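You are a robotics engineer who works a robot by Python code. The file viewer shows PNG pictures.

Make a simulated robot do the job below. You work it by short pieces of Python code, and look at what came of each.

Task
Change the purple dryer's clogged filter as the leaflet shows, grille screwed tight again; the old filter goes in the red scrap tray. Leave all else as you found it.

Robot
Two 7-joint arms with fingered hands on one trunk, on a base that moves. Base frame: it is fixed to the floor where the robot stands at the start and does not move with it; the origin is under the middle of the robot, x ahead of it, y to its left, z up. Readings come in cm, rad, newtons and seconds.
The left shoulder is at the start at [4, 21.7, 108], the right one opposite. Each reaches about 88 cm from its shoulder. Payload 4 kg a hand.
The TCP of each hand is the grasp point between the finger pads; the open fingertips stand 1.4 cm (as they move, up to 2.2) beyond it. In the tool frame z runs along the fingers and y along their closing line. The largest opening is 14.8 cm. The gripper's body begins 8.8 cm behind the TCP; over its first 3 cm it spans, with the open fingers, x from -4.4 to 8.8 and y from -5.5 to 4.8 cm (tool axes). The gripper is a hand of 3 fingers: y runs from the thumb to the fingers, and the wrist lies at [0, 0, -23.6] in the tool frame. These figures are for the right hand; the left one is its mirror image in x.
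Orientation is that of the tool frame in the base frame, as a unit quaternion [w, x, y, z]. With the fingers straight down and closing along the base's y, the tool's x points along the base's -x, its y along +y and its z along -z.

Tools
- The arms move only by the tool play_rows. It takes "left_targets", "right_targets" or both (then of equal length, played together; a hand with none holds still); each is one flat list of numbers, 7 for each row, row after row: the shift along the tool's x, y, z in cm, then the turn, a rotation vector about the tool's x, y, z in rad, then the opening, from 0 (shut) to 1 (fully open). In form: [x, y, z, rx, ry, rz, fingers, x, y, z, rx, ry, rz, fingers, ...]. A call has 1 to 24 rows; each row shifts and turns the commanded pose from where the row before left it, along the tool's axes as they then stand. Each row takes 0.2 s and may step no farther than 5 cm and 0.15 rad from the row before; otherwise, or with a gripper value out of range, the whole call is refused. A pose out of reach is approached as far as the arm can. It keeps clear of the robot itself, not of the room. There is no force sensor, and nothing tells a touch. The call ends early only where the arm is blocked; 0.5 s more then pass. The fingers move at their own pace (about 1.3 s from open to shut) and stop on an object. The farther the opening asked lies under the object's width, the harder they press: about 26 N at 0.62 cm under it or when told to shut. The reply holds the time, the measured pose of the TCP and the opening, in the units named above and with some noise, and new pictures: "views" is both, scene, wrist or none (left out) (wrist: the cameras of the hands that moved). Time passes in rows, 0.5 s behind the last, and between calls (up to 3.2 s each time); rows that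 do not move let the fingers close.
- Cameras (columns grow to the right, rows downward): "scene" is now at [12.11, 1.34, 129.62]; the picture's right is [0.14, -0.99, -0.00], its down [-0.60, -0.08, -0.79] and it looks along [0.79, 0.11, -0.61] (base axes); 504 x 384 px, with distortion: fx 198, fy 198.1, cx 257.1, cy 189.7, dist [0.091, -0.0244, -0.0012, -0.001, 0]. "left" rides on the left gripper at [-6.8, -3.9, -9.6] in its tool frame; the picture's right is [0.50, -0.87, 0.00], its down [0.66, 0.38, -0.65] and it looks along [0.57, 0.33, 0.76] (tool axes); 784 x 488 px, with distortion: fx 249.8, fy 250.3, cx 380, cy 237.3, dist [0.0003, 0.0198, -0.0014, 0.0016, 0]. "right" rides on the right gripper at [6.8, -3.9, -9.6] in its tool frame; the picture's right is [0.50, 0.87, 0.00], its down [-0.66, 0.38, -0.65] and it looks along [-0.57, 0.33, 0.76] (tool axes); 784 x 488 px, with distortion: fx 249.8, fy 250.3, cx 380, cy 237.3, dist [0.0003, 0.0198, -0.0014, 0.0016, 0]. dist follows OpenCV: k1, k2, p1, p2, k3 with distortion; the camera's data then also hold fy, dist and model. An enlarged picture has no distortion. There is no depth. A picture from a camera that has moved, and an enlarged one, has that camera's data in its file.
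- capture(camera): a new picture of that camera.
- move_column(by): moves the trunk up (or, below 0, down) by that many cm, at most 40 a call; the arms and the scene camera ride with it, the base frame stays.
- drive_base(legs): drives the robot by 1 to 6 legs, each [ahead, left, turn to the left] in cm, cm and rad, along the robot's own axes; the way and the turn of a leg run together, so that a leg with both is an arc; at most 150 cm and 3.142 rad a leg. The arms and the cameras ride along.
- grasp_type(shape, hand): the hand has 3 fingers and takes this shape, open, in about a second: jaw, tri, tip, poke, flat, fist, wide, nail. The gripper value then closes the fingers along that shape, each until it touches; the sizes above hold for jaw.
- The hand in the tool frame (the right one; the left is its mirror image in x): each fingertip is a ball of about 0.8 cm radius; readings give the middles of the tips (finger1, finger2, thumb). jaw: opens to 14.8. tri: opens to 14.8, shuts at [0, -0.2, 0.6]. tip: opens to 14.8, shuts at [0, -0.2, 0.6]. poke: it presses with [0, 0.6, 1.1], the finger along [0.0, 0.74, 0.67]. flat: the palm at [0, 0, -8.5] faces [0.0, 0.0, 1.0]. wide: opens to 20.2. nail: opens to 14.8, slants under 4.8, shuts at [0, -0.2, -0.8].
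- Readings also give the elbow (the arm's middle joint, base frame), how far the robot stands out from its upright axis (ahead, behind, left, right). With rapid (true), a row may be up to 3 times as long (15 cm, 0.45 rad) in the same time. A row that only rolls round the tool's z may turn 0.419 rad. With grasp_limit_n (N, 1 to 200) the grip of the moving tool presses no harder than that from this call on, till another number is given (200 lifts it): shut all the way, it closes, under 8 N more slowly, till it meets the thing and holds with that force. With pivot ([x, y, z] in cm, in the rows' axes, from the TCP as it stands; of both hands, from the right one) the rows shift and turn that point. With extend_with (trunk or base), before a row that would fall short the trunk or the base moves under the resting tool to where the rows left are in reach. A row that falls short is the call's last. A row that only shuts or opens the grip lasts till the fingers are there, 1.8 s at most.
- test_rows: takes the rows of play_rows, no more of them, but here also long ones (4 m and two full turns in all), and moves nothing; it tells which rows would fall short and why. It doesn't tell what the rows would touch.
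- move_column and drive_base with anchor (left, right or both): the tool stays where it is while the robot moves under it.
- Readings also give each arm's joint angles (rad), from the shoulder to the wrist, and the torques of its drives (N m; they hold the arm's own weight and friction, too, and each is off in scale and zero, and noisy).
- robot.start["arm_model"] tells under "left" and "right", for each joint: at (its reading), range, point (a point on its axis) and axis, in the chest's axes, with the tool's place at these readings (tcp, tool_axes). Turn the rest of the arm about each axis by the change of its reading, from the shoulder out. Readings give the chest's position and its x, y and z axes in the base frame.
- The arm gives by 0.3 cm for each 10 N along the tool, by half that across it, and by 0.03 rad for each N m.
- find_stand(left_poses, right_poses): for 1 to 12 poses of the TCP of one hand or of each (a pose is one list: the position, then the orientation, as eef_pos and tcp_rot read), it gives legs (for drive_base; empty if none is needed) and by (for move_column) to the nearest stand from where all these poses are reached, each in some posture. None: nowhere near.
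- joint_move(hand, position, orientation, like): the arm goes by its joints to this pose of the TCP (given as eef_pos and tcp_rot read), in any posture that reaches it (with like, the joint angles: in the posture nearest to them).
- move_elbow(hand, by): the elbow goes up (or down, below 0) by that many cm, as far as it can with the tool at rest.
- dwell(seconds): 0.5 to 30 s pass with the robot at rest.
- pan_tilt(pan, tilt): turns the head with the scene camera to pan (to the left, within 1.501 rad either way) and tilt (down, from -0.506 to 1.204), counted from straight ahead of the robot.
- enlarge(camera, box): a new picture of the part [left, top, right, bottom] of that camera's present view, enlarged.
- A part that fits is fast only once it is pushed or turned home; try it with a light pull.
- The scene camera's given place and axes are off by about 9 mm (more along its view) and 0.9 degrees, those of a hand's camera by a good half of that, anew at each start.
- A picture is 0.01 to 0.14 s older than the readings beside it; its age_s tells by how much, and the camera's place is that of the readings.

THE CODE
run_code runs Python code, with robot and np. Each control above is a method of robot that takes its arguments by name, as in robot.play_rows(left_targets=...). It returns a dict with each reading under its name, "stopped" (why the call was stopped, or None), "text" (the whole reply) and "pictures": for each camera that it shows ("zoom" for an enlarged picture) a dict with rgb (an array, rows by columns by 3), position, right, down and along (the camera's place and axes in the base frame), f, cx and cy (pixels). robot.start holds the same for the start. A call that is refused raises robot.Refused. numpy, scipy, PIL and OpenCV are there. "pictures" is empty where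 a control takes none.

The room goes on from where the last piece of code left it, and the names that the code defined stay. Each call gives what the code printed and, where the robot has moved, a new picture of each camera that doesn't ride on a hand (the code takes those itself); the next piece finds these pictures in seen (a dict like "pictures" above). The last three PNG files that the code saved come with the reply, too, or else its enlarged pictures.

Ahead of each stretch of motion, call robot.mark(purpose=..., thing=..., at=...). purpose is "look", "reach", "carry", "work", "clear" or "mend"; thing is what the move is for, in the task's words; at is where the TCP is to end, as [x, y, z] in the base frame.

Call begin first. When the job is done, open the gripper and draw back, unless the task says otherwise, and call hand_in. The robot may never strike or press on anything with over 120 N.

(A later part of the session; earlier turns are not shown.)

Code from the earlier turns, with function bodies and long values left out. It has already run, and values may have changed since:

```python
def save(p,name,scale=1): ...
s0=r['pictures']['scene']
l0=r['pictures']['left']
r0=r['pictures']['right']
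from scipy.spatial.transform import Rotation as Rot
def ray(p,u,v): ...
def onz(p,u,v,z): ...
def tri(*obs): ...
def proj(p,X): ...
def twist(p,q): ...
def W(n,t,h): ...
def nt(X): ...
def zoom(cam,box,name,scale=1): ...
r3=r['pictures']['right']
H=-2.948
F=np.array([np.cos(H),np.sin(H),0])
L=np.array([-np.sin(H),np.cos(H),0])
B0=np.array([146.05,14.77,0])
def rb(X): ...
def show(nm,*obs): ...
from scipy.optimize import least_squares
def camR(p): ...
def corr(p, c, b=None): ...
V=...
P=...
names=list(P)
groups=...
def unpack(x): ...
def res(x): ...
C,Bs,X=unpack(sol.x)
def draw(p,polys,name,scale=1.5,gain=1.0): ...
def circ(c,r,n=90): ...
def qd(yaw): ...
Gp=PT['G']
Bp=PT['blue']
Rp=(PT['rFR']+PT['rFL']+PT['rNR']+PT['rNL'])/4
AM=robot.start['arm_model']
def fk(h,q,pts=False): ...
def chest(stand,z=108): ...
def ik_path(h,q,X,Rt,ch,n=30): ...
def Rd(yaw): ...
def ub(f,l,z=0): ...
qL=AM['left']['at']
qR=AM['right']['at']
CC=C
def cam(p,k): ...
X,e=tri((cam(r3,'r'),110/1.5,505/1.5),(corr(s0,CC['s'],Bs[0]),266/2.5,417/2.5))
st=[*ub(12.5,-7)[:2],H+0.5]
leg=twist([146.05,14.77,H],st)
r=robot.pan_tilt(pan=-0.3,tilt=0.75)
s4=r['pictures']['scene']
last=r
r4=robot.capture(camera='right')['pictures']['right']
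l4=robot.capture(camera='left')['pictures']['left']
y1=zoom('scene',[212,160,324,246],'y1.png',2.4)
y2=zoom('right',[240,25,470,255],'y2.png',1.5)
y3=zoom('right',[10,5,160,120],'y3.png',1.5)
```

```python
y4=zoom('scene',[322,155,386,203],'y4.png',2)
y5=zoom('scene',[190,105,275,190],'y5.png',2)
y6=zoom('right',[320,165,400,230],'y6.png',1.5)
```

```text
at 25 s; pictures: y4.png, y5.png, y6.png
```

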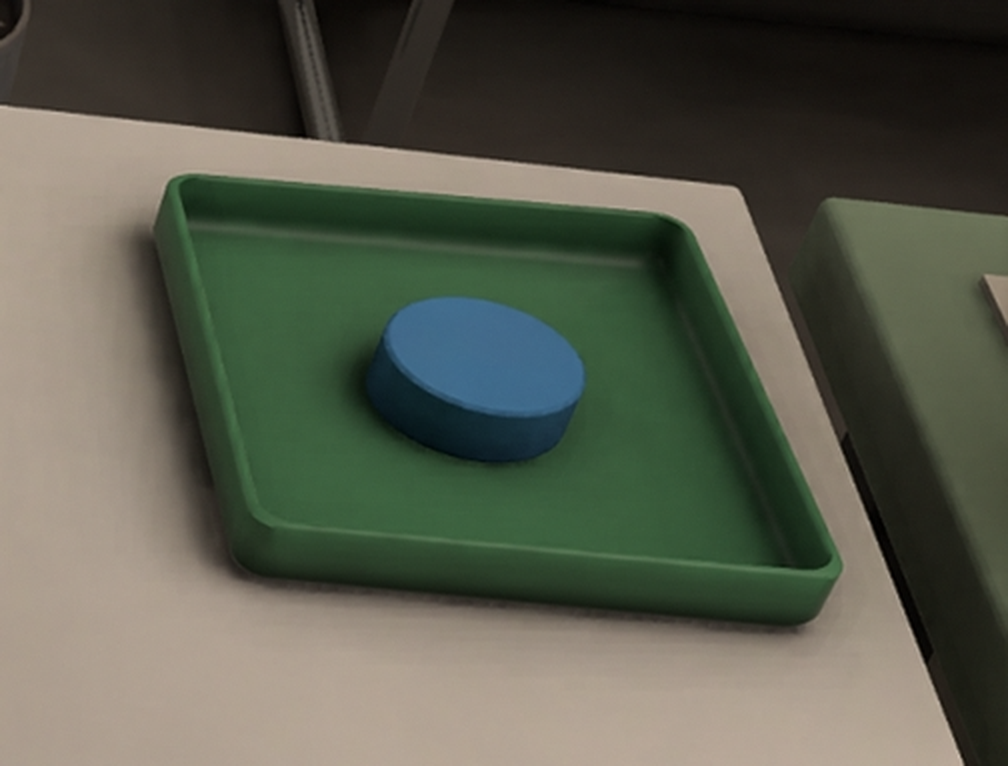

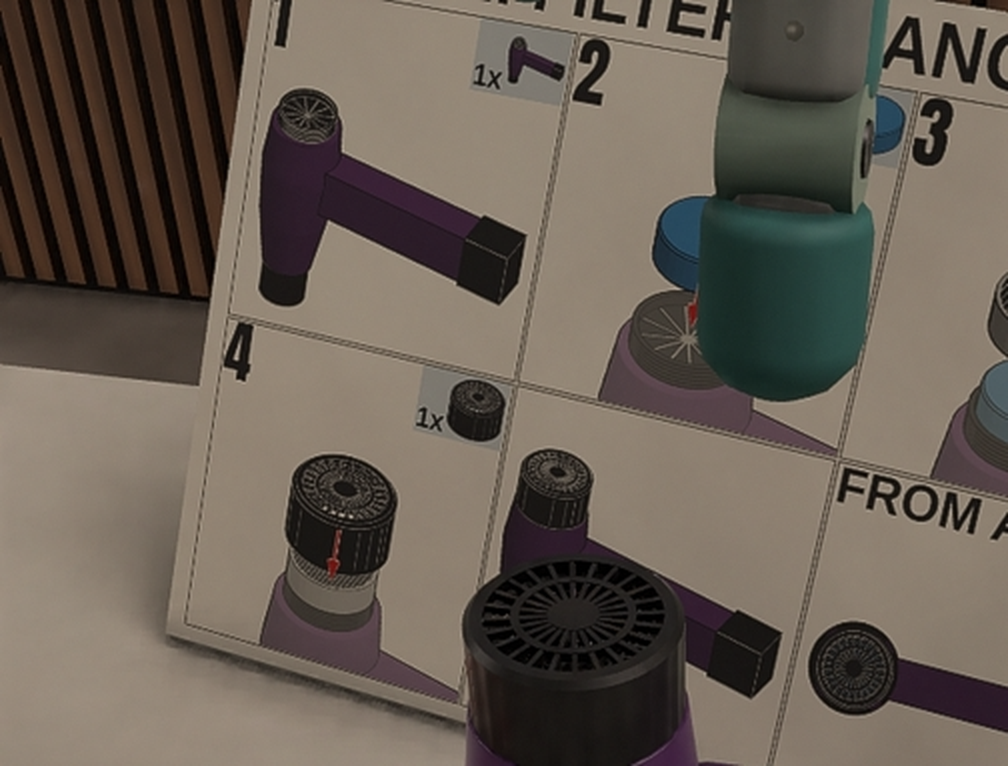

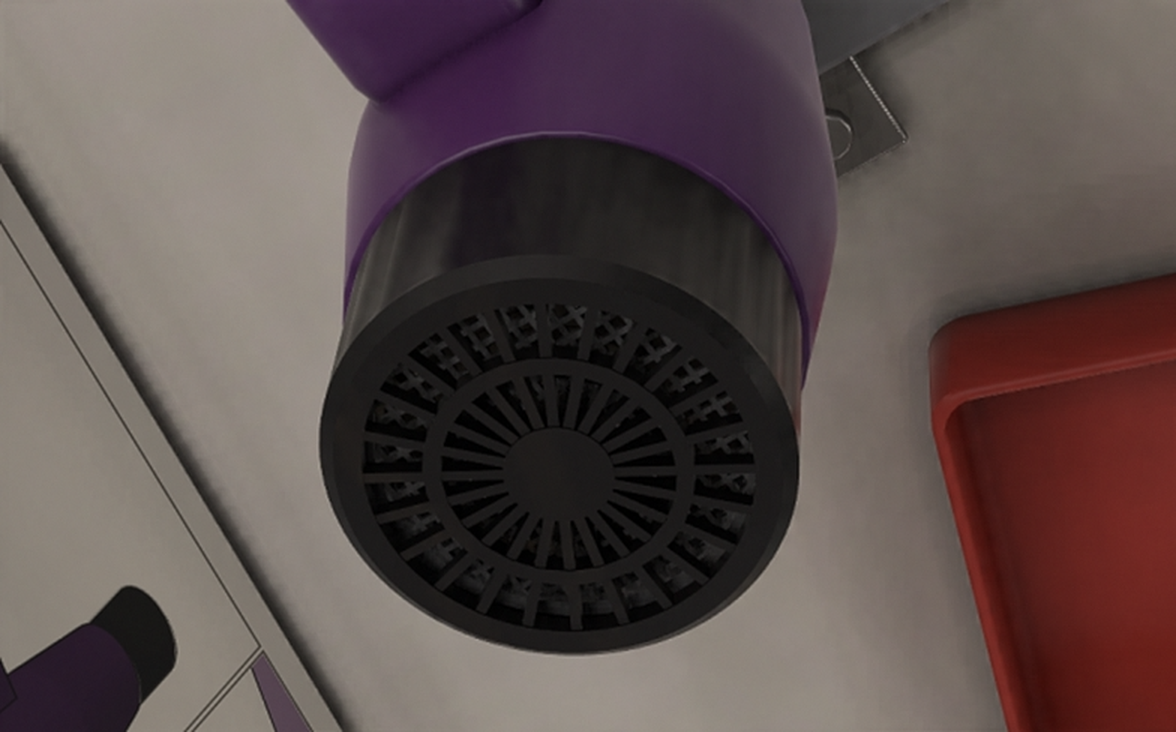

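```python
V.update({'s4':(s4,'s',3,2.5),'r4':(r4,'r',3,1.5),'l4':(l4,'l',3,1.5),'y1':(y1,'s',3,2.4),'y2':(y2,'r',3,1.5),'y3':(y3,'r',3,1.5),'y4':(y4,'s',3,2),'y5':(y5,'s',3,2),'y6':(y6,'r',3,1.5)})
add={'G':[('y1',310,145),('y2',597,577),('y5',574,614),('y6',559,474)],'boltL':[('y1',131,635)],'boltR':[('y1',1011,771),('y2',392,71)],
'pNR':[('y1',964,897),('y2',482,39)],'pNL':[('y1',128,764),('y2',721,429)],'pFR':[('y1',970,637)],
'blue':[('y3',443,261),('y4',483,357)],'gFL':[('y3',645,659),('y4',175,180)],'gNL':[('y3',857,322),('y4',260,520)],
'rFR':[('y2',706,556)],'rFL':[('y2',738,698)],'rNR':[('y2',897,519)],'rNL':[('y2',906,672)],
'lTR':[('s4',816,275),('r4',65,311)],'lTL':[('s4',513,233),('r4',423,546)],'tNL':[('s4',67,642),('r4',785,397)],'tFL':[('s4',397,359),('r4',529,483)],'tFR':[('y4',738,188)],
'O':[('y1',638,207),('y2',330,489),('y5',853,668)]}
for k,v in add.items(): P[k]+=v
def BA(stand_of_ref=3):
    global names
    names=list(P)
    X0=np.array([tri(*[(cam(V[v][0],V[v][1]),u/V[v][3],w/V[v][3]) for v,u,w in P[n]])[0] for n in names])
    def unpack(x): return {'s':x[:6],'r':x[6:12],'l':x[12:18]},{0:np.r_[x[18:21],0,0],1:np.r_[x[21:24],103,-120],2:np.r_[x[24:27],146,15],3:None},x[27:].reshape(-1,3)
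    def res(x):
        C,Bs,X=unpack(x); out=[]
        cams={k:corr(v[0],C[v[1]],Bs[v[2]]) for k,v in V.items()}
        for i,n in enumerate(names):
            for v,u,w in P[n]:
                sc=V[v][3]; c=cams[v]; e=proj(c,X[i])[0]-(np.array([u+.5,w+.5])/sc-.5)
                sig=np.hypot(0.8,c['f']*0.0015)*(2 if n[0] in 'rg' else 1)
                out+=list(e/sig)
        for g in groups:
            zs=np.array([X[names.index(n),2] for n in g]); out+=list((zs-zs.mean())/0.05)
        out+=list(C['s']/np.array([.5,.5,.8,.01,.01,.01]))+list(C['r']/np.array([.3,.3,.45,.006,.006,.006]))+list(C['l']/np.array([.3,.3,.45,.006,.006,.006]))
        out+=list(x[18:27]/np.array([1,1,.01]*2+[.3,.3,.004]))
        out+=list(extra(C,dict(zip(names,X))))
        return np.array(out)
    sol=least_squares(res,np.r_[CC['s'],CC['r'],CC['l'],np.zeros(9),X0.ravel()],loss='soft_l1')
    C,Bs,X=unpack(sol.x)
    cov=np.linalg.inv(sol.jac.T@sol.jac); sd=np.sqrt(np.diag(cov))
    with np.printoptions(precision=3): print(C,Bs,np.sqrt(np.mean(sol.fun**2)),'sd',sd[:18])
    PT=dict(zip(names,X))
    for i,n in enumerate(names): print(n,PT[n],rb(PT[n]),sd[27+3*i:30+3*i])
    return C,Bs,PT
def extra(C,PT): return []
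CC,Bs,PT=BA()
```

```text
{'s': array([ 0.445,  0.508, -1.11 ,  0.018,  0.014, -0.003]), 'r': array([-0.514,  0.046, -0.002, -0.007, -0.004, -0.004]), 'l': array([-0.142,  0.246,  1.405, -0.008, -0.008,  0.002])} {0: array([ 0.071, -0.347,  0.003,  0.   ,  0.   ]), 1: array([  -0.2  ,    0.31 ,   -0.003,  103.   , -120.   ]), 2: array([  0.054,   0.069,   0.001, 146.   ,  15.   ]), 3: None} 0.91297903951814 sd [0.248 0.299 0.238 0.003 0.004 0.003 0.278 0.232 0.286 0.002 0.003 0.003 0.281 0.372 0.529 0.008 0.007 0.006]
G [88.21 -3.5  99.2 ] [60.27  6.81 99.2 ] [0.27 0.21 0.37]
boltL [89.53 -9.61 80.27] [60.16 13.05 80.27] [0.3  0.25 0.46]
boltR [84.3  15.33 80.27] [ 60.49 -12.43  80.27] [0.31 0.22 0.46]
pNR [88.98 14.96 80.54] [ 55.97 -11.16  80.54] [0.28 0.21 0.44]
pNL [93.71 -7.28 80.53] [55.6  11.56 80.53] [0.26 0.23 0.44]
pFR [80.38 13.19 80.54] [ 64.75 -11.08  80.54] [0.34 0.24 0.45]
blue [53.83 25.85 81.92] [ 88.37 -28.61  81.92] [0.44 0.32 0.44]
gFL [49.01 18.08 81.63] [ 94.59 -21.92  81.63] [0.68 0.33 0.58]
gNL [61.66 21.6  81.63] [ 81.5  -22.94  81.63] [0.56 0.3  0.58]
rFR [ 90.26 -14.16  83.01] [60.32 17.66 83.01] [0.31 0.3  0.45]
rFL [ 88.69 -27.35  83.01] [64.4  30.3  83.01] [0.35 0.4  0.45]
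rNR [102.65 -15.47  83.02] [48.41 21.33 83.02] [0.25 0.27 0.45]
rNL [101.21 -28.78  83.01] [52.38 34.11 83.01] [0.28 0.35 0.45]
lTR [ 59.87  11.4  106.21] [ 85.22 -13.27 106.21] [0.45 0.29 0.36]
lTL [ 59.51 -30.5  106.19] [ 93.63  27.78 106.19] [0.45 0.37 0.36]
tNR [98.39 44.61 79.62] [ 41.03 -38.46  79.62] [0.31 0.31 0.45]
tNL [118.24 -49.24  79.63] [39.61 57.47 79.63] [0.28 0.42 0.44]
tFL [ 60.07 -61.11  79.63] [98.97 57.92 79.63] [0.5  0.46 0.45]
tFR [40.18 32.29 79.63] [100.53 -37.56  79.63] [0.51 0.38 0.45]
O [71.51 -0.54 85.79] [76.1   0.69 85.79] [0.41 0.26 0.48]
at 25 s; pictures: none, as the robot has not moved
```

```python
def pose(r,h):
    q=r[h+'_tcp_rot']; return np.array(r[h+'_eef_pos'],float),Rot.from_quat([q[1],q[2],q[3],q[0]]).as_matrix()
def tips(r,h):
    X,R=pose(r,h); return X+np.array(r[h+'_fingertips'])@R.T
def sil(p,c,rad,n=60):
    d=np.array(c)-p['position']; D=np.linalg.norm(d); d/=D
    a=np.cross(d,[0.3,0.5,1]);a/=np.linalg.norm(a);b=np.cross(d,a)
    t=np.linspace(0,2*np.pi,n,endpoint=False); rr=rad*np.sqrt(1-(rad/D)**2)
    return np.array(c)-d*rad**2/D+rr*(np.outer(np.cos(t),a)+np.outer(np.sin(t),b))
tR=tips(last,'right');tL=tips(last,'left')
c=cam(r4,'r');draw(c,[np.vstack([sil(r4,t,.8) for t in tR])*1,np.vstack([sil(c,t,.8) for t in tR])],'a.png',2,1.3)
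c=cam(l4,'l');draw(c,[np.vstack([sil(c,t,.8) for t in tL])],'b.png',2,1.3)
draw(r4,[np.vstack([sil(r4,t,.8) for t in tR])],'a.png',2,1.3)
draw(l4,[np.vstack([sil(l4,t,.8) for t in tL])],'b.png',2,1.3)
c=cam(s4,'s');draw(c,[np.vstack([sil(c,t,.8,24) for t in np.vstack([tR,tL])])],'c.png',3,1.3)
```

```text
at 25 s; pictures: a.png, b.png, c.png
```

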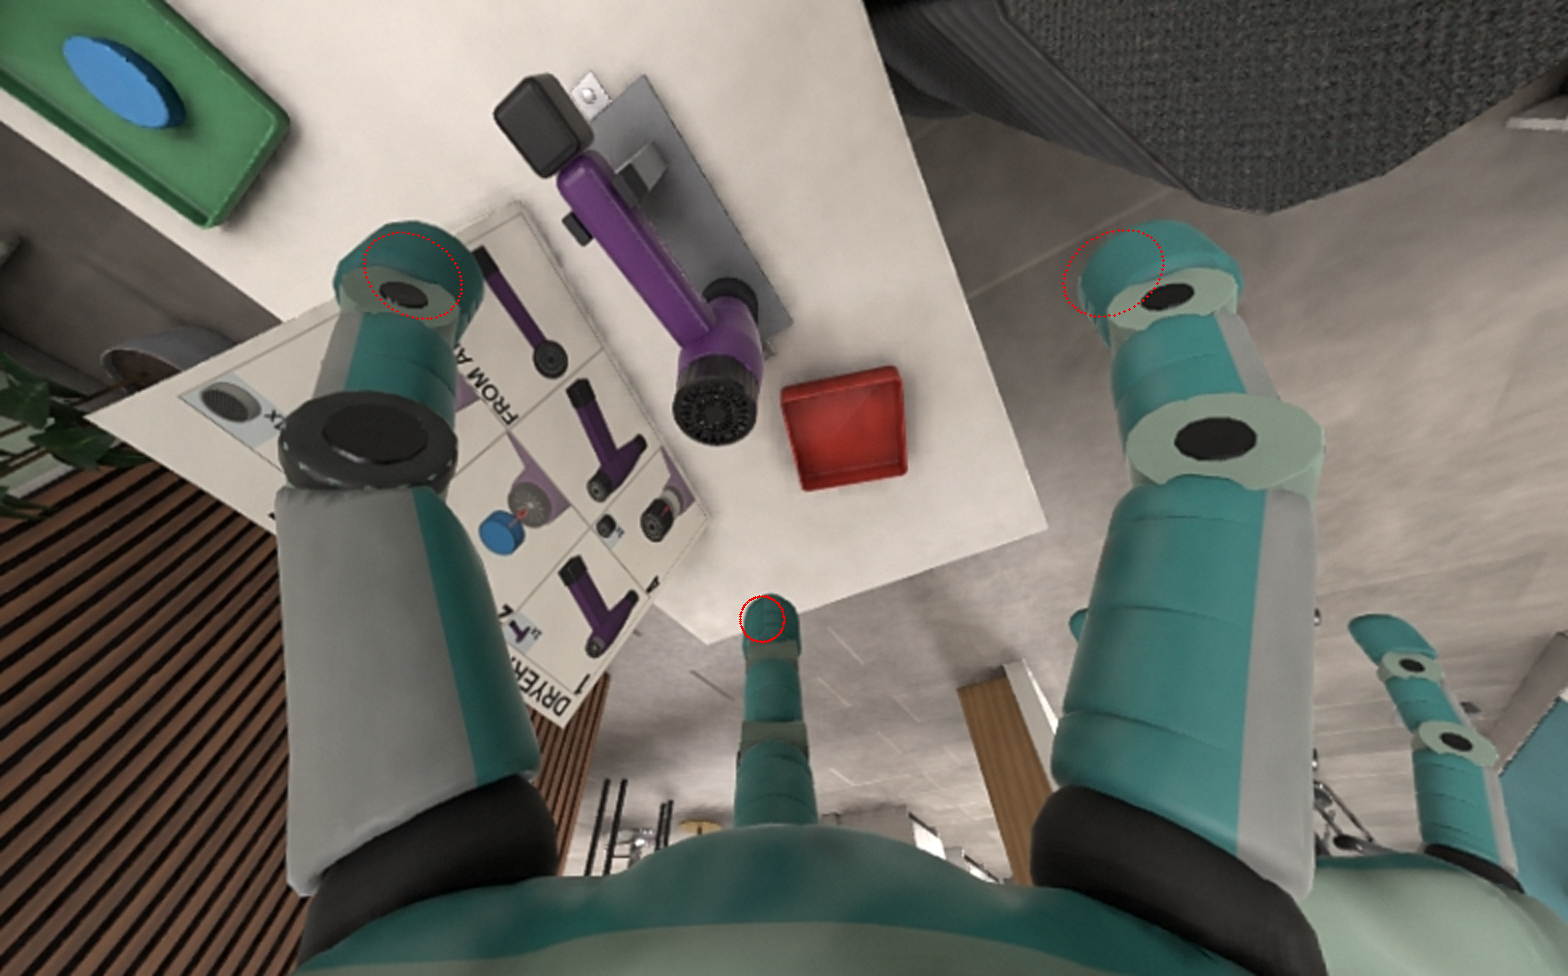

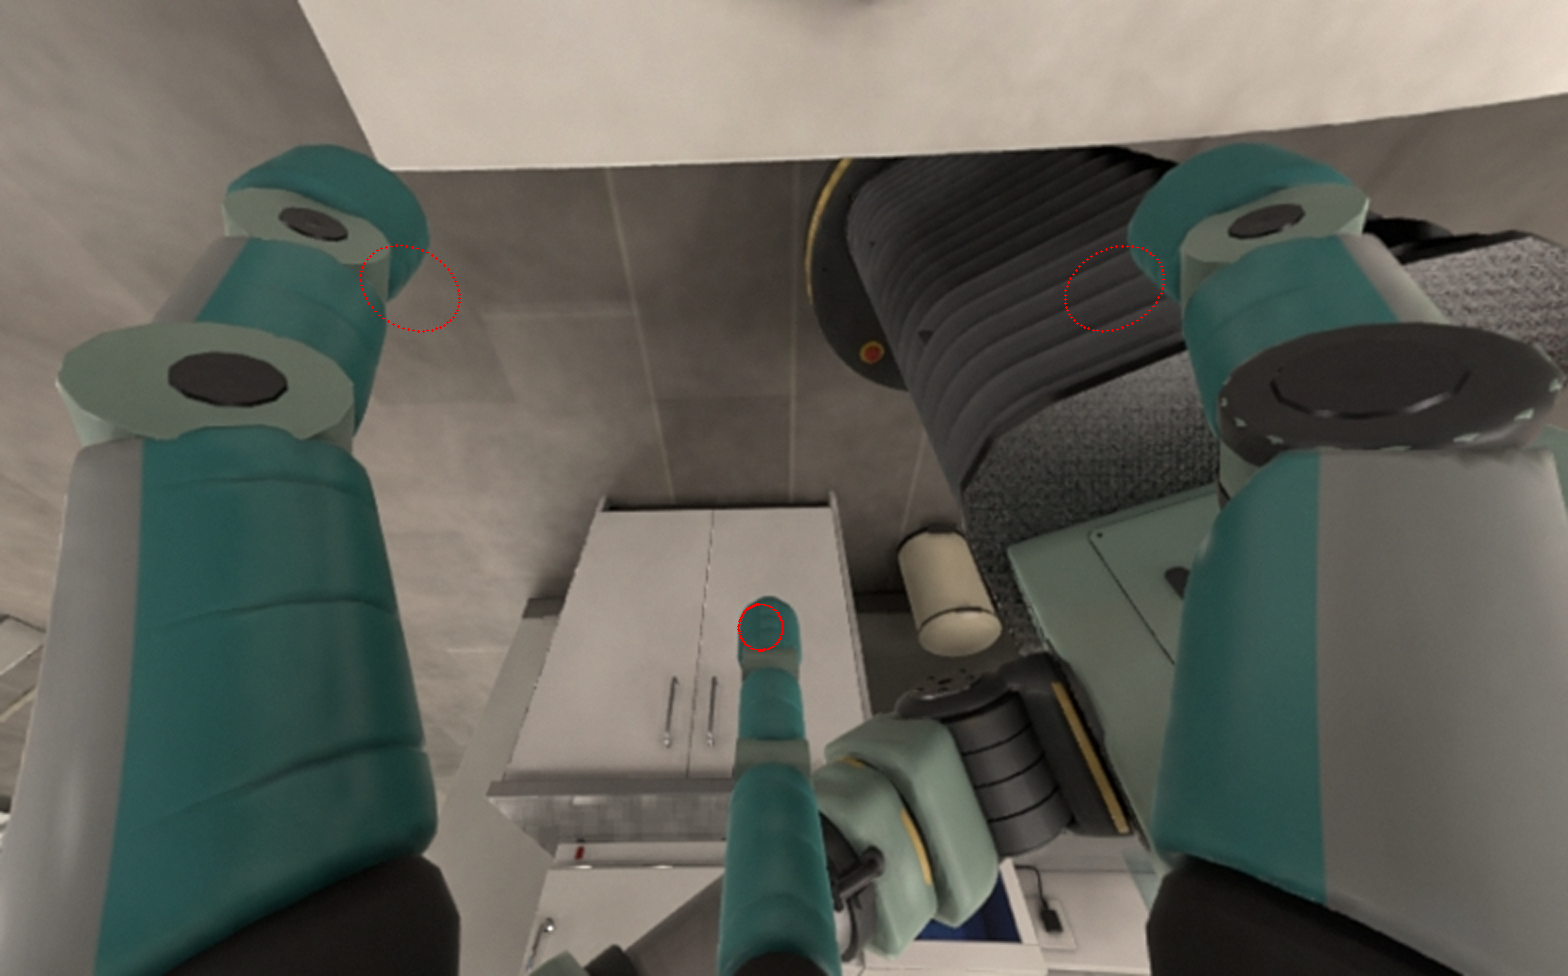

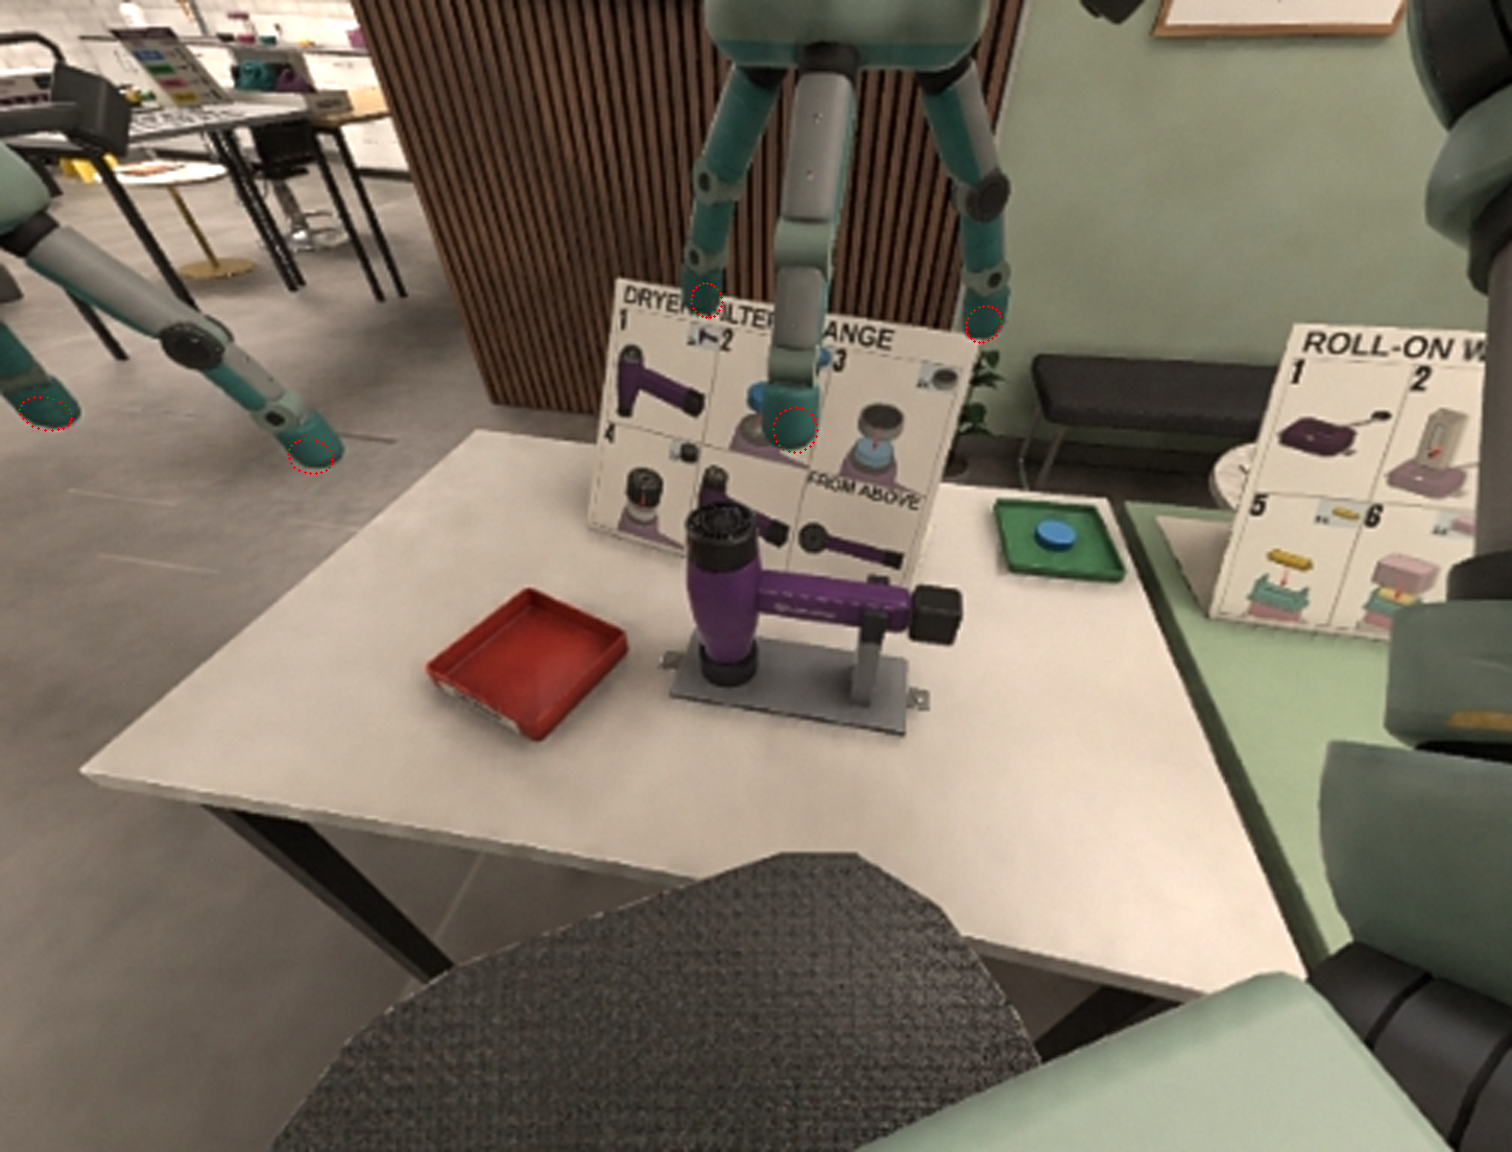

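```python
k1=zoom('right',[130,95,290,255],'k1.png',1.5)
k2=zoom('right',[510,95,690,255],'k2.png',1.5)
k3=zoom('scene',[215,40,345,160],'k3.png',2)
```

```text
at 25 s; pictures: k1.png, k2.png, k3.png
```

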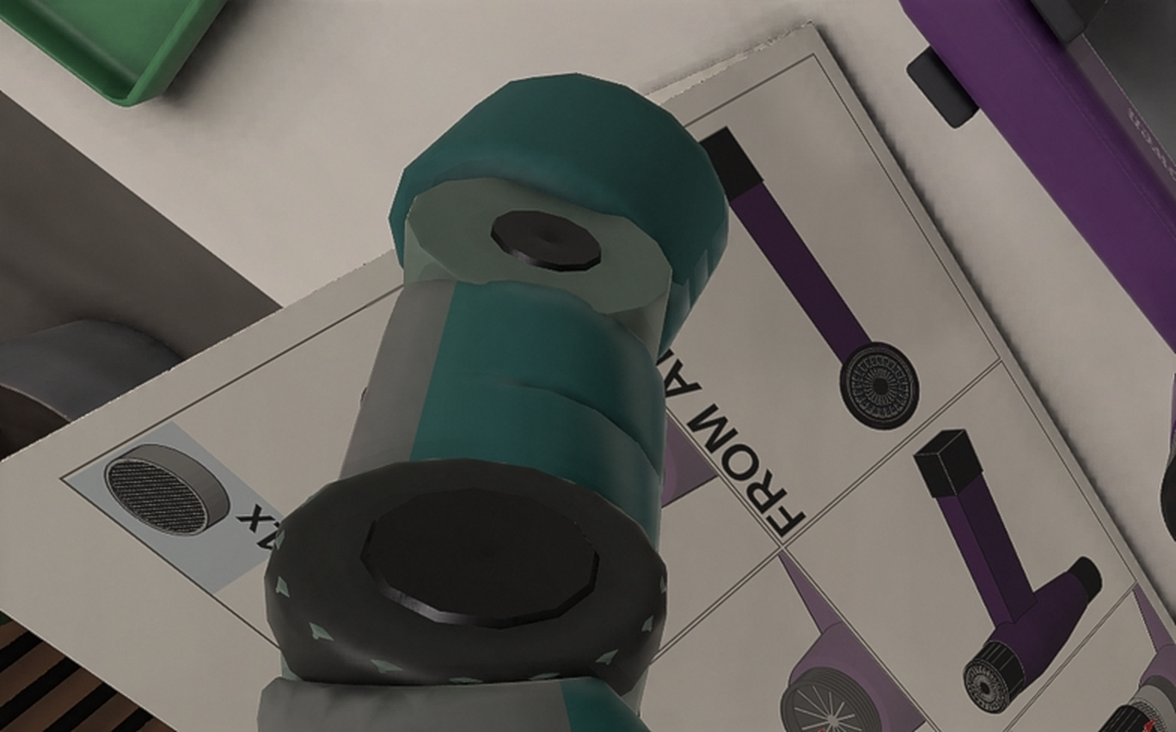

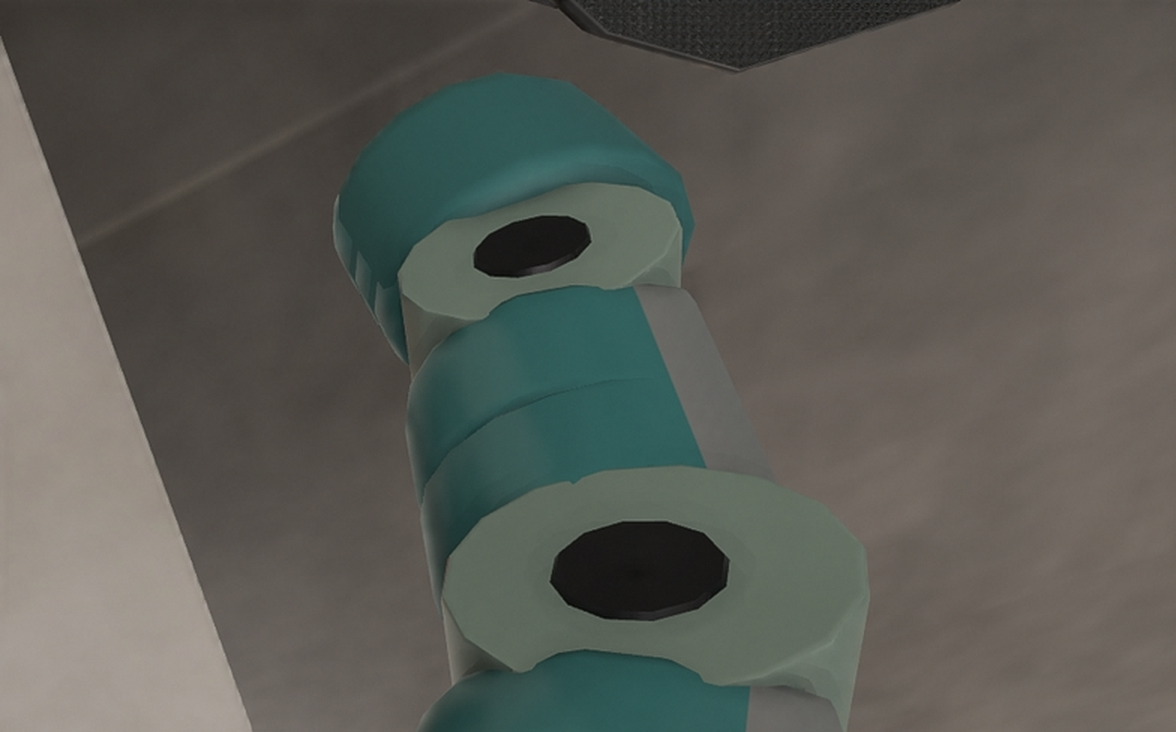

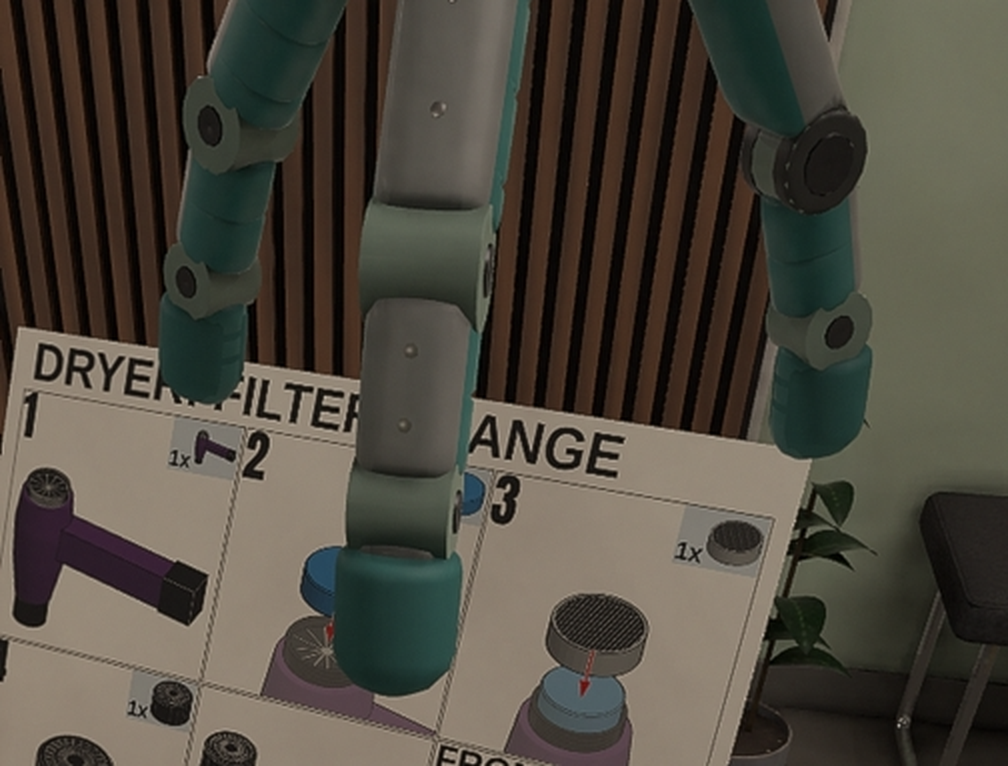

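```python
XR,RR=pose(last,'right');XL,RL=pose(last,'left')
def fp(h,ang,r,w,z):
    a=np.radians(ang); v=np.array([r*np.cos(a)-w*np.sin(a),r*np.sin(a)+w*np.cos(a),z])
    return (XR+RR@v) if h=='r' else (XL+RL@v)
# (picture, cam, hand, angle, side, kind, u, v, scale)
caps=[(k1,'r','r',-90,1,0,546,237,1.5),(k1,'r','r',-90,1,2,484,552,1.5),(k2,'r','r',30,-1,0,533,243,1.5),(k2,'r','r',30,-1,1,640,567,1.5),
(l4,'l','l',150,1,0,313,222,2),(l4,'l','l',150,1,1,229,377,2),(l4,'l','l',-90,-1,0,1265,219,2),(l4,'l','l',-90,-1,2,1368,379,2),
(k3,'s','r',150,-1,0,185,283,2),(k3,'s','r',150,-1,1,209,124,2),(k3,'s','r',-90,1,0,840,332,2),(k3,'s','r',-90,1,2,830,163,2),(k3,'s','r',30,-1,0,459,512,2),(k3,'s','r',30,-1,1,489,268,2),
(s4,'s','l',-90,1,0,275,416,3),(s4,'s','l',-90,1,2,189,349,3)]
lines=[(r4,'r','r',150,771,620,2),(r4,'r','r',150,772,700,2),(r4,'r','r',150,775,800,2),(l4,'l','l',30,769,625,2),(l4,'l','l',30,772,700,2),(l4,'l','l',30,779,850,2)]
def extra(C,PT,e):
    out=[]
    for p,k,h,ang,sd_,kind,u,v,sc in caps:
        r_,w_,z_=[e[0:3],e[3:6],[e[3],e[6],e[5]]][kind]
        c=corr(p,C[k]); X=fp(h,ang,r_,sd_*w_,z_); o,d=ray(c,(u+.5)/sc-.5,(v+.5)/sc-.5)
        out+=list(np.cross(d,X-o)/(0.03 if k==h else 0.08))
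    for p,k,h,ang,u,v,sc in lines:
        c=corr(p,C[k]); o,d=ray(c,(u+.5)/sc-.5,(v+.5)/sc-.5); n=fp(h,ang,0,1,0)-fp(h,ang,0,0,0)
        out.append((o+d*15-fp(h,ang,0,0,0))@n/0.04)
    # bottom of the tips in the scene zoom
    c=corr(k3,C['s'])
    for t,v in zip(tips(last,'right'),[695,404,458]):
        out.append((proj(c,sil(c,t,.8))[:,1].max()-v/2)/1.5)
    out+=list((e-np.array([8.2,.9,-1.3,7.8,1.1,-4.3,1.2]))/np.array([.3,.2,.5,.6,.2,1,.3]))
    return out
def BA():
    global names
    names=list(P)
    X0=np.array([tri(*[(cam(V[v][0],V[v][1]),u/V[v][3],w/V[v][3]) for v,u,w in P[n]])[0] for n in names])
    def unpack(x): return {'s':x[:6],'r':x[6:12],'l':x[12:18]},{0:np.r_[x[18:21],0,0],1:np.r_[x[21:24],103,-120],2:np.r_[x[24:27],146,15],3:None},x[34:].reshape(-1,3)
    def res(x):
        C,Bs,X=unpack(x); out=[]
        cams={k:corr(v[0],C[v[1]],Bs[v[2]]) for k,v in V.items()}
        for i,n in enumerate(names):
            for v,u,w in P[n]:
                sc=V[v][3]; c=cams[v]; e=proj(c,X[i])[0]-(np.array([u+.5,w+.5])/sc-.5)
                sig=np.hypot(0.8,c['f']*0.0015)*(2 if n[0] in 'rg' else 1)
                out+=list(e/sig)
        for g in groups:
            zs=np.array([X[names.index(n),2] for n in g]); out+=list((zs-zs.mean())/0.05)
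        out+=list(C['s']/np.array([.5,.5,.8,.012,.012,.012]))+list(C['r']/np.array([.3,.3,.6,.007,.007,.007]))+list(C['l']/np.array([.3,.3,.6,.007,.007,.007]))
        out+=list(x[18:27]/np.array([1,1,.01]*2+[.3,.3,.004]))
        out+=list(extra(C,dict(zip(names,X)),x[27:34]))
        return np.array(out)
    sol=least_squares(res,np.r_[CC['s'],CC['r'],CC['l'],np.zeros(9),[8.2,.9,-1.3,7.8,1.1,-4.3,1.2],X0.ravel()],loss='soft_l1',max_nfev=40)
    C,Bs,X=unpack(sol.x)
    cov=np.linalg.inv(sol.jac.T@sol.jac); sd=np.sqrt(np.diag(cov))
    with np.printoptions(precision=3): print(C,Bs,np.sqrt(np.mean(sol.fun**2)),'sd',sd[:18],sol.x[27:34])
    PT=dict(zip(names,X))
    print(np.array(extra(C,PT,sol.x[27:34])))
    for i,n in enumerate(names): print(n,PT[n],rb(PT[n]),sd[34+3*i:37+3*i])
    return C,Bs,PT
CC,Bs,PT=BA()
```

```text
{'s': array([ 0.658,  0.726, -1.368,  0.02 ,  0.01 , -0.004]), 'r': array([-0.354, -0.108, -0.196, -0.008, -0.003, -0.006]), 'l': array([-0.294,  0.548,  1.323, -0.008, -0.   ,  0.002])} {0: array([ 0.527, -0.396,  0.003,  0.   ,  0.   ]), 1: array([   0.005,    0.632,   -0.006,  103.   , -120.   ]), 2: array([ -0.008,   0.147,   0.001, 146.   ,  15.   ]), 3: None} 0.8832272976318216 sd [0.092 0.081 0.091 0.002 0.002 0.002 0.035 0.054 0.077 0.002 0.002 0.002 0.054 0.062 0.071 0.004 0.004 0.002] [ 7.836  0.844 -1.589  6.624  0.972 -4.808  0.958]
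[ 0.05 -0.33  0.   -0.06  1.34 -0.42 -0.2  -0.35  0.1   0.46  0.55 -0.24 -0.57 -0.11 -0.15  0.32 -0.29  0.56 -0.32 -0.02 -0.05  0.1   0.3   0.47
 -0.12  0.43 -0.38  0.12 -0.16 -0.15  0.03  0.01 -0.1   0.01  0.43 -0.24 -0.13 -0.08  0.34  0.2  -0.07 -0.65  0.92 -1.09  1.38  0.25 -0.14  0.08
  1.51  0.9  -0.64  1.68  0.03 -2.93 -1.22  0.27  0.61 -1.21 -0.28 -0.58 -1.96 -0.64 -0.51 -0.81]
G [88.47 -3.35 99.31] [59.99  6.7  99.31] [0.1  0.08 0.13]
boltL [89.8  -9.46 80.43] [59.86 12.96 80.43] [0.19 0.17 0.26]
boltR [84.52 15.43 80.43] [ 60.25 -12.48  80.43] [0.17 0.09 0.25]
pNR [89.19 15.07 80.67] [ 55.74 -11.23  80.67] [0.13 0.08 0.22]
pNL [93.96 -7.13 80.67] [55.33 11.47 80.67] [0.14 0.14 0.22]
pFR [80.6  13.27 80.68] [ 64.52 -11.12  80.68] [0.21 0.11 0.23]
blue [54.03 25.86 82.07] [ 88.17 -28.59  82.07] [0.29 0.16 0.23]
gFL [49.26 18.1  81.8 ] [ 94.34 -21.89  81.8 ] [0.57 0.17 0.43]
gNL [61.9  21.64 81.8 ] [ 81.26 -22.93  81.8 ] [0.44 0.16 0.43]
rFR [ 90.49 -14.05  83.09] [60.06 17.59 83.09] [0.21 0.23 0.26]
rFL [ 88.94 -27.27  83.08] [64.13 30.26 83.08] [0.25 0.32 0.26]
rNR [102.87 -15.35  83.09] [48.17 21.25 83.09] [0.16 0.19 0.26]
rNL [101.45 -28.67  83.08] [52.12 34.04 83.08] [0.17 0.25 0.26]
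lTR [ 60.1   11.46 106.33] [ 84.98 -13.29 106.33] [0.32 0.14 0.15]
lTL [ 59.82 -30.41 106.32] [ 93.31  27.75 106.32] [0.28 0.23 0.15]
tNR [98.53 44.69 79.73] [ 40.88 -38.51  79.73] [0.2  0.19 0.24]
tNL [118.58 -49.1   79.73] [39.25 57.4  79.73] [0.19 0.34 0.24]
tFL [ 60.4  -61.08  79.74] [98.65 57.96 79.74] [0.35 0.33 0.24]
tFR [40.32 32.24 79.73] [100.4  -37.49  79.73] [0.33 0.21 0.24]
O [71.78 -0.45 85.95] [75.82  0.65 85.95] [0.28 0.15 0.29]
at 25 s; pictures: none, as the robot has not moved
```

```python
Gp=PT['G'];Bp=PT['blue']
def fitcirc(obs,c0,r0,fixxy=False,fixz=False,fixr=False):
    # obs: (cam,u,v,scale) edge points of one level circle
    rays=[ray(c,(u+.5)/s-.5,(v+.5)/s-.5) for c,u,v,s in obs]
    def f(x):
        out=[]
        for o,d in rays:
            p=o+d*(x[2]-o[2])/d[2]; out.append(np.linalg.norm(p[:2]-x[:2])-x[3])
        out+=[(x[0]-c0[0])*(100 if fixxy else .01),(x[1]-c0[1])*(100 if fixxy else .01),(x[2]-c0[2])*(100 if fixz else .01),(x[3]-r0)*(100 if fixr else .01)]
        return out
    s=least_squares(f,np.r_[c0,r0]); return s.x,np.round(s.fun[:-4],2)
cy6=cam(y6,'r');cy1=cam(y1,'s');cy3=cam(y3,'r');cy4=cam(y4,'s')
print('grille rim',fitcirc([(cy6,320,445,1.5),(cy6,799,460,1.5),(cy6,555,255,1.5),(cy6,570,655,1.5),(cy1,181,160,2.4),(cy1,441,150,2.4),(cy1,310,232,2.4)],Gp,3))
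print('grille bottom',fitcirc([(cy6,560,137,1.5),(cy6,400,207,1.5),(cy6,740,210,1.5),(cy1,310,331,2.4),(cy1,200,295,2.4),(cy1,420,297,2.4)],Gp-[0,0,3.5],3,fixxy=True))
print('blue top',fitcirc([(cy3,324,190,1.5),(cy3,370,144,1.5),(cy3,566,330,1.5),(cy3,520,379,1.5),(cy3,400,325,1.5),(cy3,490,205,1.5),(cy4,383,340,2),(cy4,585,378,2),(cy4,460,297,2),(cy4,510,417,2)],Bp,2.3))
print('blue bottom',fitcirc([(cy3,612,330,1.5),(cy3,540,196,1.5),(cy3,450,145,1.5),(cy4,490,461,2),(cy4,400,428,2),(cy4,555,447,2)],Bp-[0,0,1.5],2.3,fixxy=True))
print('handle top',tri((cy1,438,395,2.4)[:1]+((438+.5)/2.4-.5,(395+.5)/2.4-.5),(cam(y2,'r'),585/1.5,445/1.5)))
draw(cy6,[circ(Gp-[0,0,.15],2.9),circ(Gp-[0,0,3.6],2.9)],'a.png',1.5,1.6)
draw(cy1,[circ(Gp-[0,0,.15],2.9),circ(Gp-[0,0,3.6],2.9),circ([*Gp[:2],80.7],2.9)],'b.png',2.4,1.6)
```

```text
grille rim (array([88.52, -3.3 , 99.25,  2.98]), array([-0.01,  0.  , -0.01,  0.01, -0.01,  0.01,  0.01]))
grille bottom (array([88.47, -3.35, 96.2 ,  2.99]), array([-0.03, -0.09, -0.03, -0.06,  0.13,  0.07]))
blue top (array([53.58, 25.85, 81.74,  2.3 ]), array([-0.08, -0.02,  0.04, -0.01,  0.05, -0.01, -0.06,  0.05,  0.02,  0.02]))
blue bottom (array([54.03, 25.86, 80.66,  2.21]), array([ 0.08, -0.04, -0.11,  0.02, -0.03,  0.08]))
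handle top (array([88.82, -0.09, 92.91]), [0.06, 0.06])
at 25 s; pictures: a.png, b.png
```

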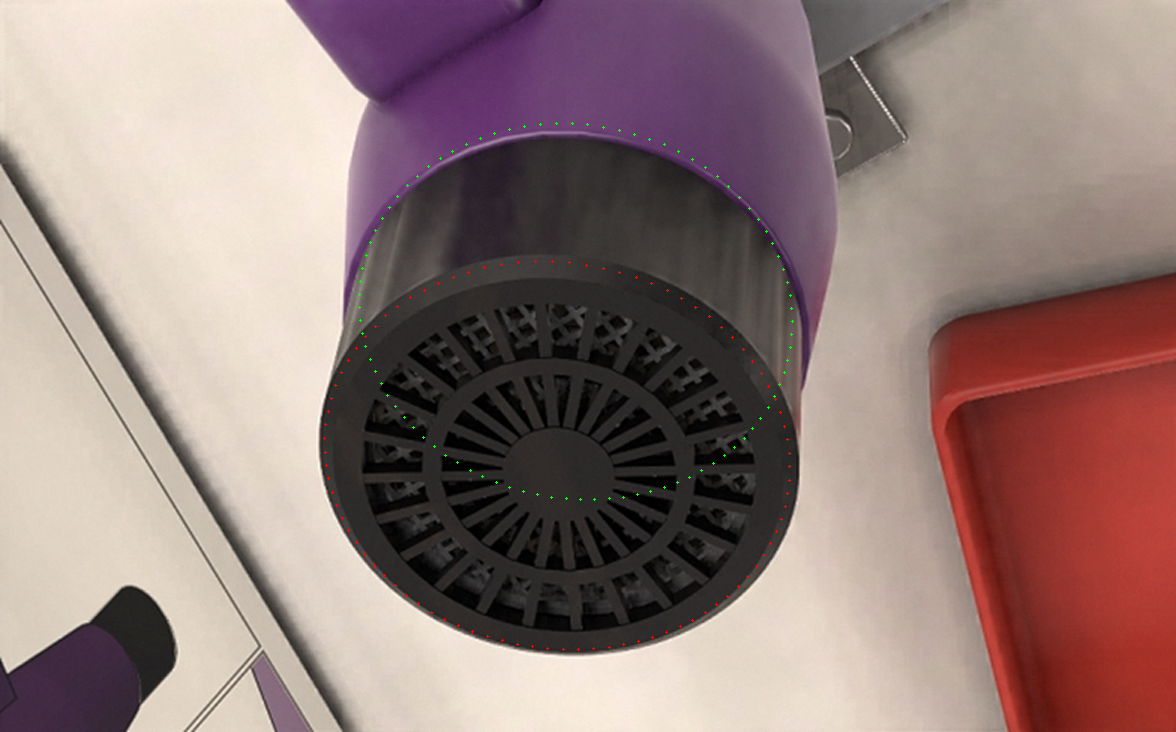

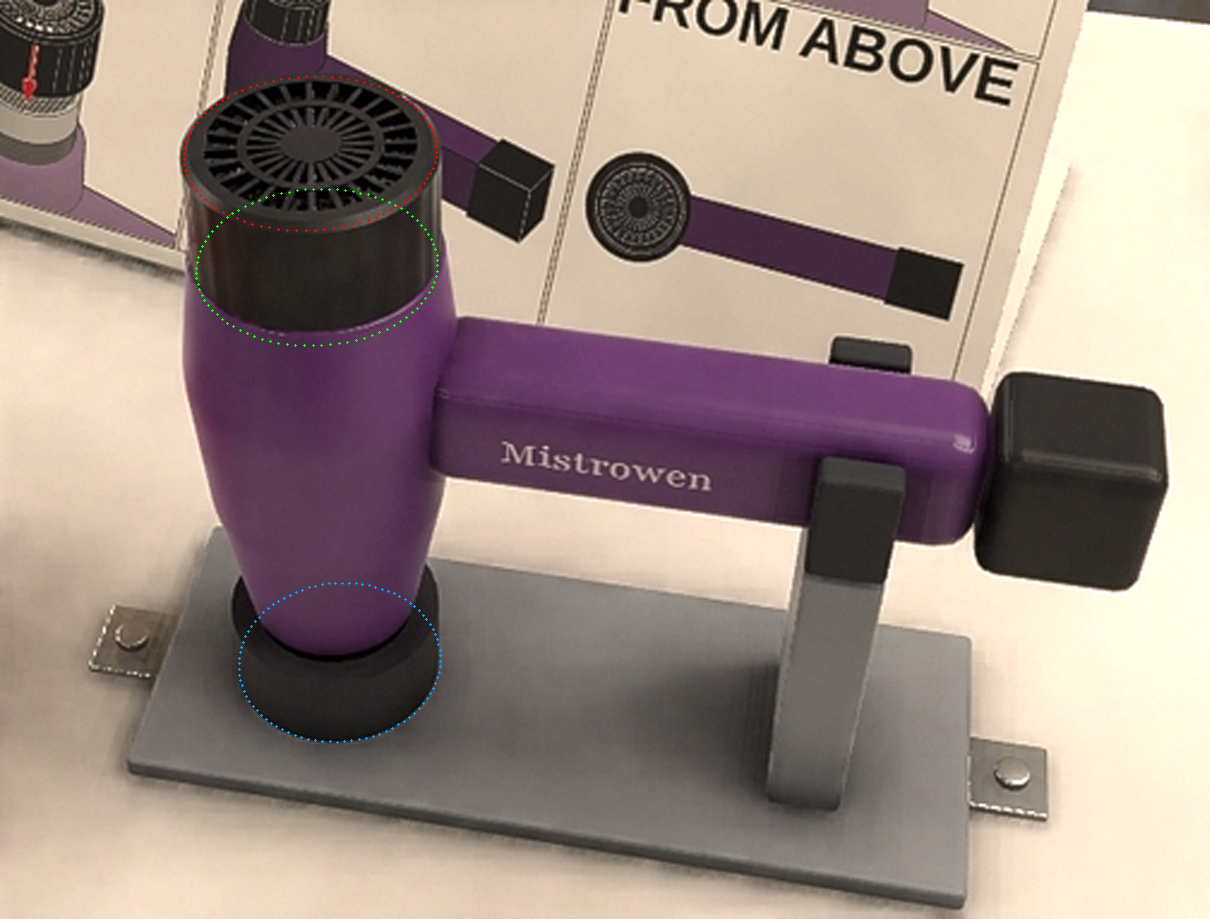

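```python
AX=np.array([88.5,-3.33]); HB=-2.446
from scipy.interpolate import CubicSpline, PchipInterpolator
cmd={}
def yaw_of(R): return np.arctan2(-R[1,0],-R[0,0])
def sync(r,h,yaw=None,o=None):
    X,R=pose(r,h); y=yaw_of(R)
    ref=yaw if yaw is not None else (cmd[h]['yaw'] if h in cmd else y)
    y=y+2*np.pi*np.round((ref-y)/(2*np.pi))
    cmd[h]={'X':X,'R':R,'yaw':y,'o':o if o is not None else (cmd[h]['o'] if h in cmd else 1.0)}
sync(last,'left',HB);sync(last,'right',HB)
def ease(n,k=0.6):
    s=np.arange(1,n+1)/n; return (1-k)*s+k*(s*s*(3-2*s))
def traj(h,wps,n,yaw=None,o=None,k=0.6,yspan=(0,1),ospan=(0,1)):
    c=cmd[h]; Pn=np.vstack([c['X']]+[np.array(w,float) for w in wps])
    d=np.r_[0,np.cumsum(np.maximum(np.linalg.norm(np.diff(Pn,axis=0),axis=1),1e-6))]; d/=d[-1]
    f=PchipInterpolator(d,Pn); s=ease(n,k)
    yaw=c['yaw'] if yaw is None else yaw; o=c['o'] if o is None else o
    t=np.arange(1,n+1)/n
    sy=np.clip((t-yspan[0])/(yspan[1]-yspan[0]),0,1); so=np.clip((t-ospan[0])/(ospan[1]-ospan[0]),0,1)
    return [(f(s[i]),c['yaw']+(yaw-c['yaw'])*sy[i],c['o']+(o-c['o'])*so[i]) for i in range(n)]
def to_rows(h,tr):
    X,R=cmd[h]['X'],cmd[h]['R']; rows=[]
    for X2,y,o in tr:
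        R2=Rd(y); rows.append(np.r_[R.T@(np.array(X2)-X),Rot.from_matrix(R.T@R2).as_rotvec(),np.clip(o,0,1)]); X,R=np.array(X2),R2
    rows=np.array(rows); rows[np.abs(rows)<1e-7]=0
    return rows
LOG=[]
def report(r,hs):
    print('t',r['clock'],'stopped',r['stopped'])
    for h in hs:
        X,R=pose(r,h); c=cmd[h]
        with np.printoptions(precision=3):
            print(h,'pos',X,'err',X-c['X'],'roterr',Rot.from_matrix(R@c['R'].T).as_rotvec(),'yaw %.3f'%c['yaw'],'open',r[h+'_opening'])
        print('   q',np.array(r[h+'_joint angles']),'tau',r[h+'_joint torques'],'\n   tips',r[h+'_fingertips'],'elbow',rb(r[h+'_elbow']))
def play(left=None,right=None,test=False,quiet=False,**kw):
    global last
    trs={h:t for h,t in (('left',left),('right',right)) if t is not None}
    n=len(next(iter(trs.values())))
    for i in range(0,n,24):
        args={h+'_targets':[float(v) for v in to_rows(h,t[i:i+24]).ravel()] for h,t in trs.items()}
        if test:
            for h,t in trs.items():
                rw=to_rows(h,t); print(h,'max step',np.linalg.norm(rw[:,:3],axis=1).max(),np.linalg.norm(rw[:,3:6],axis=1).max())
            print(robot.test_rows(**args)['text']); return
        r=robot.play_rows(**args,**kw); last=r; LOG.append({k:v for k,v in r.items() if k!='pictures'})
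        for h,t in trs.items():
            X,y,o=t[i:i+24][-1]; cmd[h]={'X':np.array(X,float),'R':Rd(y),'yaw':y,'o':o}
        if r['stopped']: print(r['text']); break
    if not quiet: report(r,trs)
    return r
def snap(c,name=None,sc=1.5):
    p=robot.capture(camera=c)['pictures'][c]
    if name: save(p,name,sc)
    return cam(p,c[0])
ST=[132.14,18.71,HB]; CH=chest(ST)
print(ik_path('left',last['left_joint angles'],[*AX,98.2],Rd(HB-1.9),CH))
print(ik_path('right',last['right_joint angles'],ub(57,-20,110),Rd(HB),CH))
tl=traj('left',[[*AX,105.5]],16,yaw=HB-1.9,o=9/14.8)
tr_=traj('right',[ub(57,-20,110)],9,o=8/14.8); tr_+= [tr_[-1]]*7
play(left=tl,right=tr_,test=True)
for a,b in zip(tl,tr_): print(rb(a[0]),rb(b[0]),round(np.linalg.norm((a[0]-b[0])[:2]),1))
```

```text
(array([ 1.93, -0.1 , -1.67,  1.24, -1.8 ,  1.91, -2.77]), np.float64(2.5864145986817697e-14), np.float64(4.687174180140194e-16), array([112.69, -17.28, 120.66]))
(array([ 2.38,  1.12, -1.66,  2.04, -1.98,  2.57,  1.56]), np.float64(9.565974336450906e-15), np.float64(1.3312166942175815e-16), array([ 84.78,  48.53, 121.38]))
left max step 2.5253504880374464 0.11879193202067316
right max step 3.0589412396636395 0.004000233509285475
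every row is in reach
left fingertips at the last pose, as now bent (base frame): [[82.1, 1.8, 105.1], [87.2, -11.5, 105.0], [96.2, -0.4, 105.0]]
right fingertips at the last pose, as now bent (base frame): [[94.5, 24.8, 109.5], [83.6, 15.7, 109.6], [81.1, 29.7, 109.5]]
[ 40.54  28.47 113.3 ] [ 51.07  -2.9  118.16] 33.1
[ 41.42  27.47 112.95] [ 51.7   -4.72 117.29] 33.8
[ 42.51  26.25 112.51] [ 52.49  -6.99 116.21] 34.7
[ 43.79  24.82 112.  ] [ 53.37  -9.54 114.99] 35.7
[ 45.2   23.24 111.43] [ 54.29 -12.17 113.74] 36.6
[ 46.72  21.54 110.82] [ 55.17 -14.72 112.52] 37.2
[ 48.3   19.76 110.18] [ 55.96 -16.99 111.44] 37.5
[ 49.93  17.93 109.53] [ 56.59 -18.81 110.57] 37.3
[ 51.55  16.11 108.88] [ 57. -20. 110.] 36.5
[ 53.14  14.33 108.24] [ 57. -20. 110.] 34.5
[ 54.66  12.63 107.63] [ 57. -20. 110.] 32.7
[ 56.07  11.05 107.06] [ 57. -20. 110.] 31.1
[ 57.34   9.62 106.55] [ 57. -20. 110.] 29.6
[ 58.44   8.39 106.11] [ 57. -20. 110.] 28.4
[ 59.32   7.4  105.76] [ 57. -20. 110.] 27.5
[ 59.96   6.69 105.5 ] [ 57. -20. 110.] 26.9
at 25 s; pictures: scene
```

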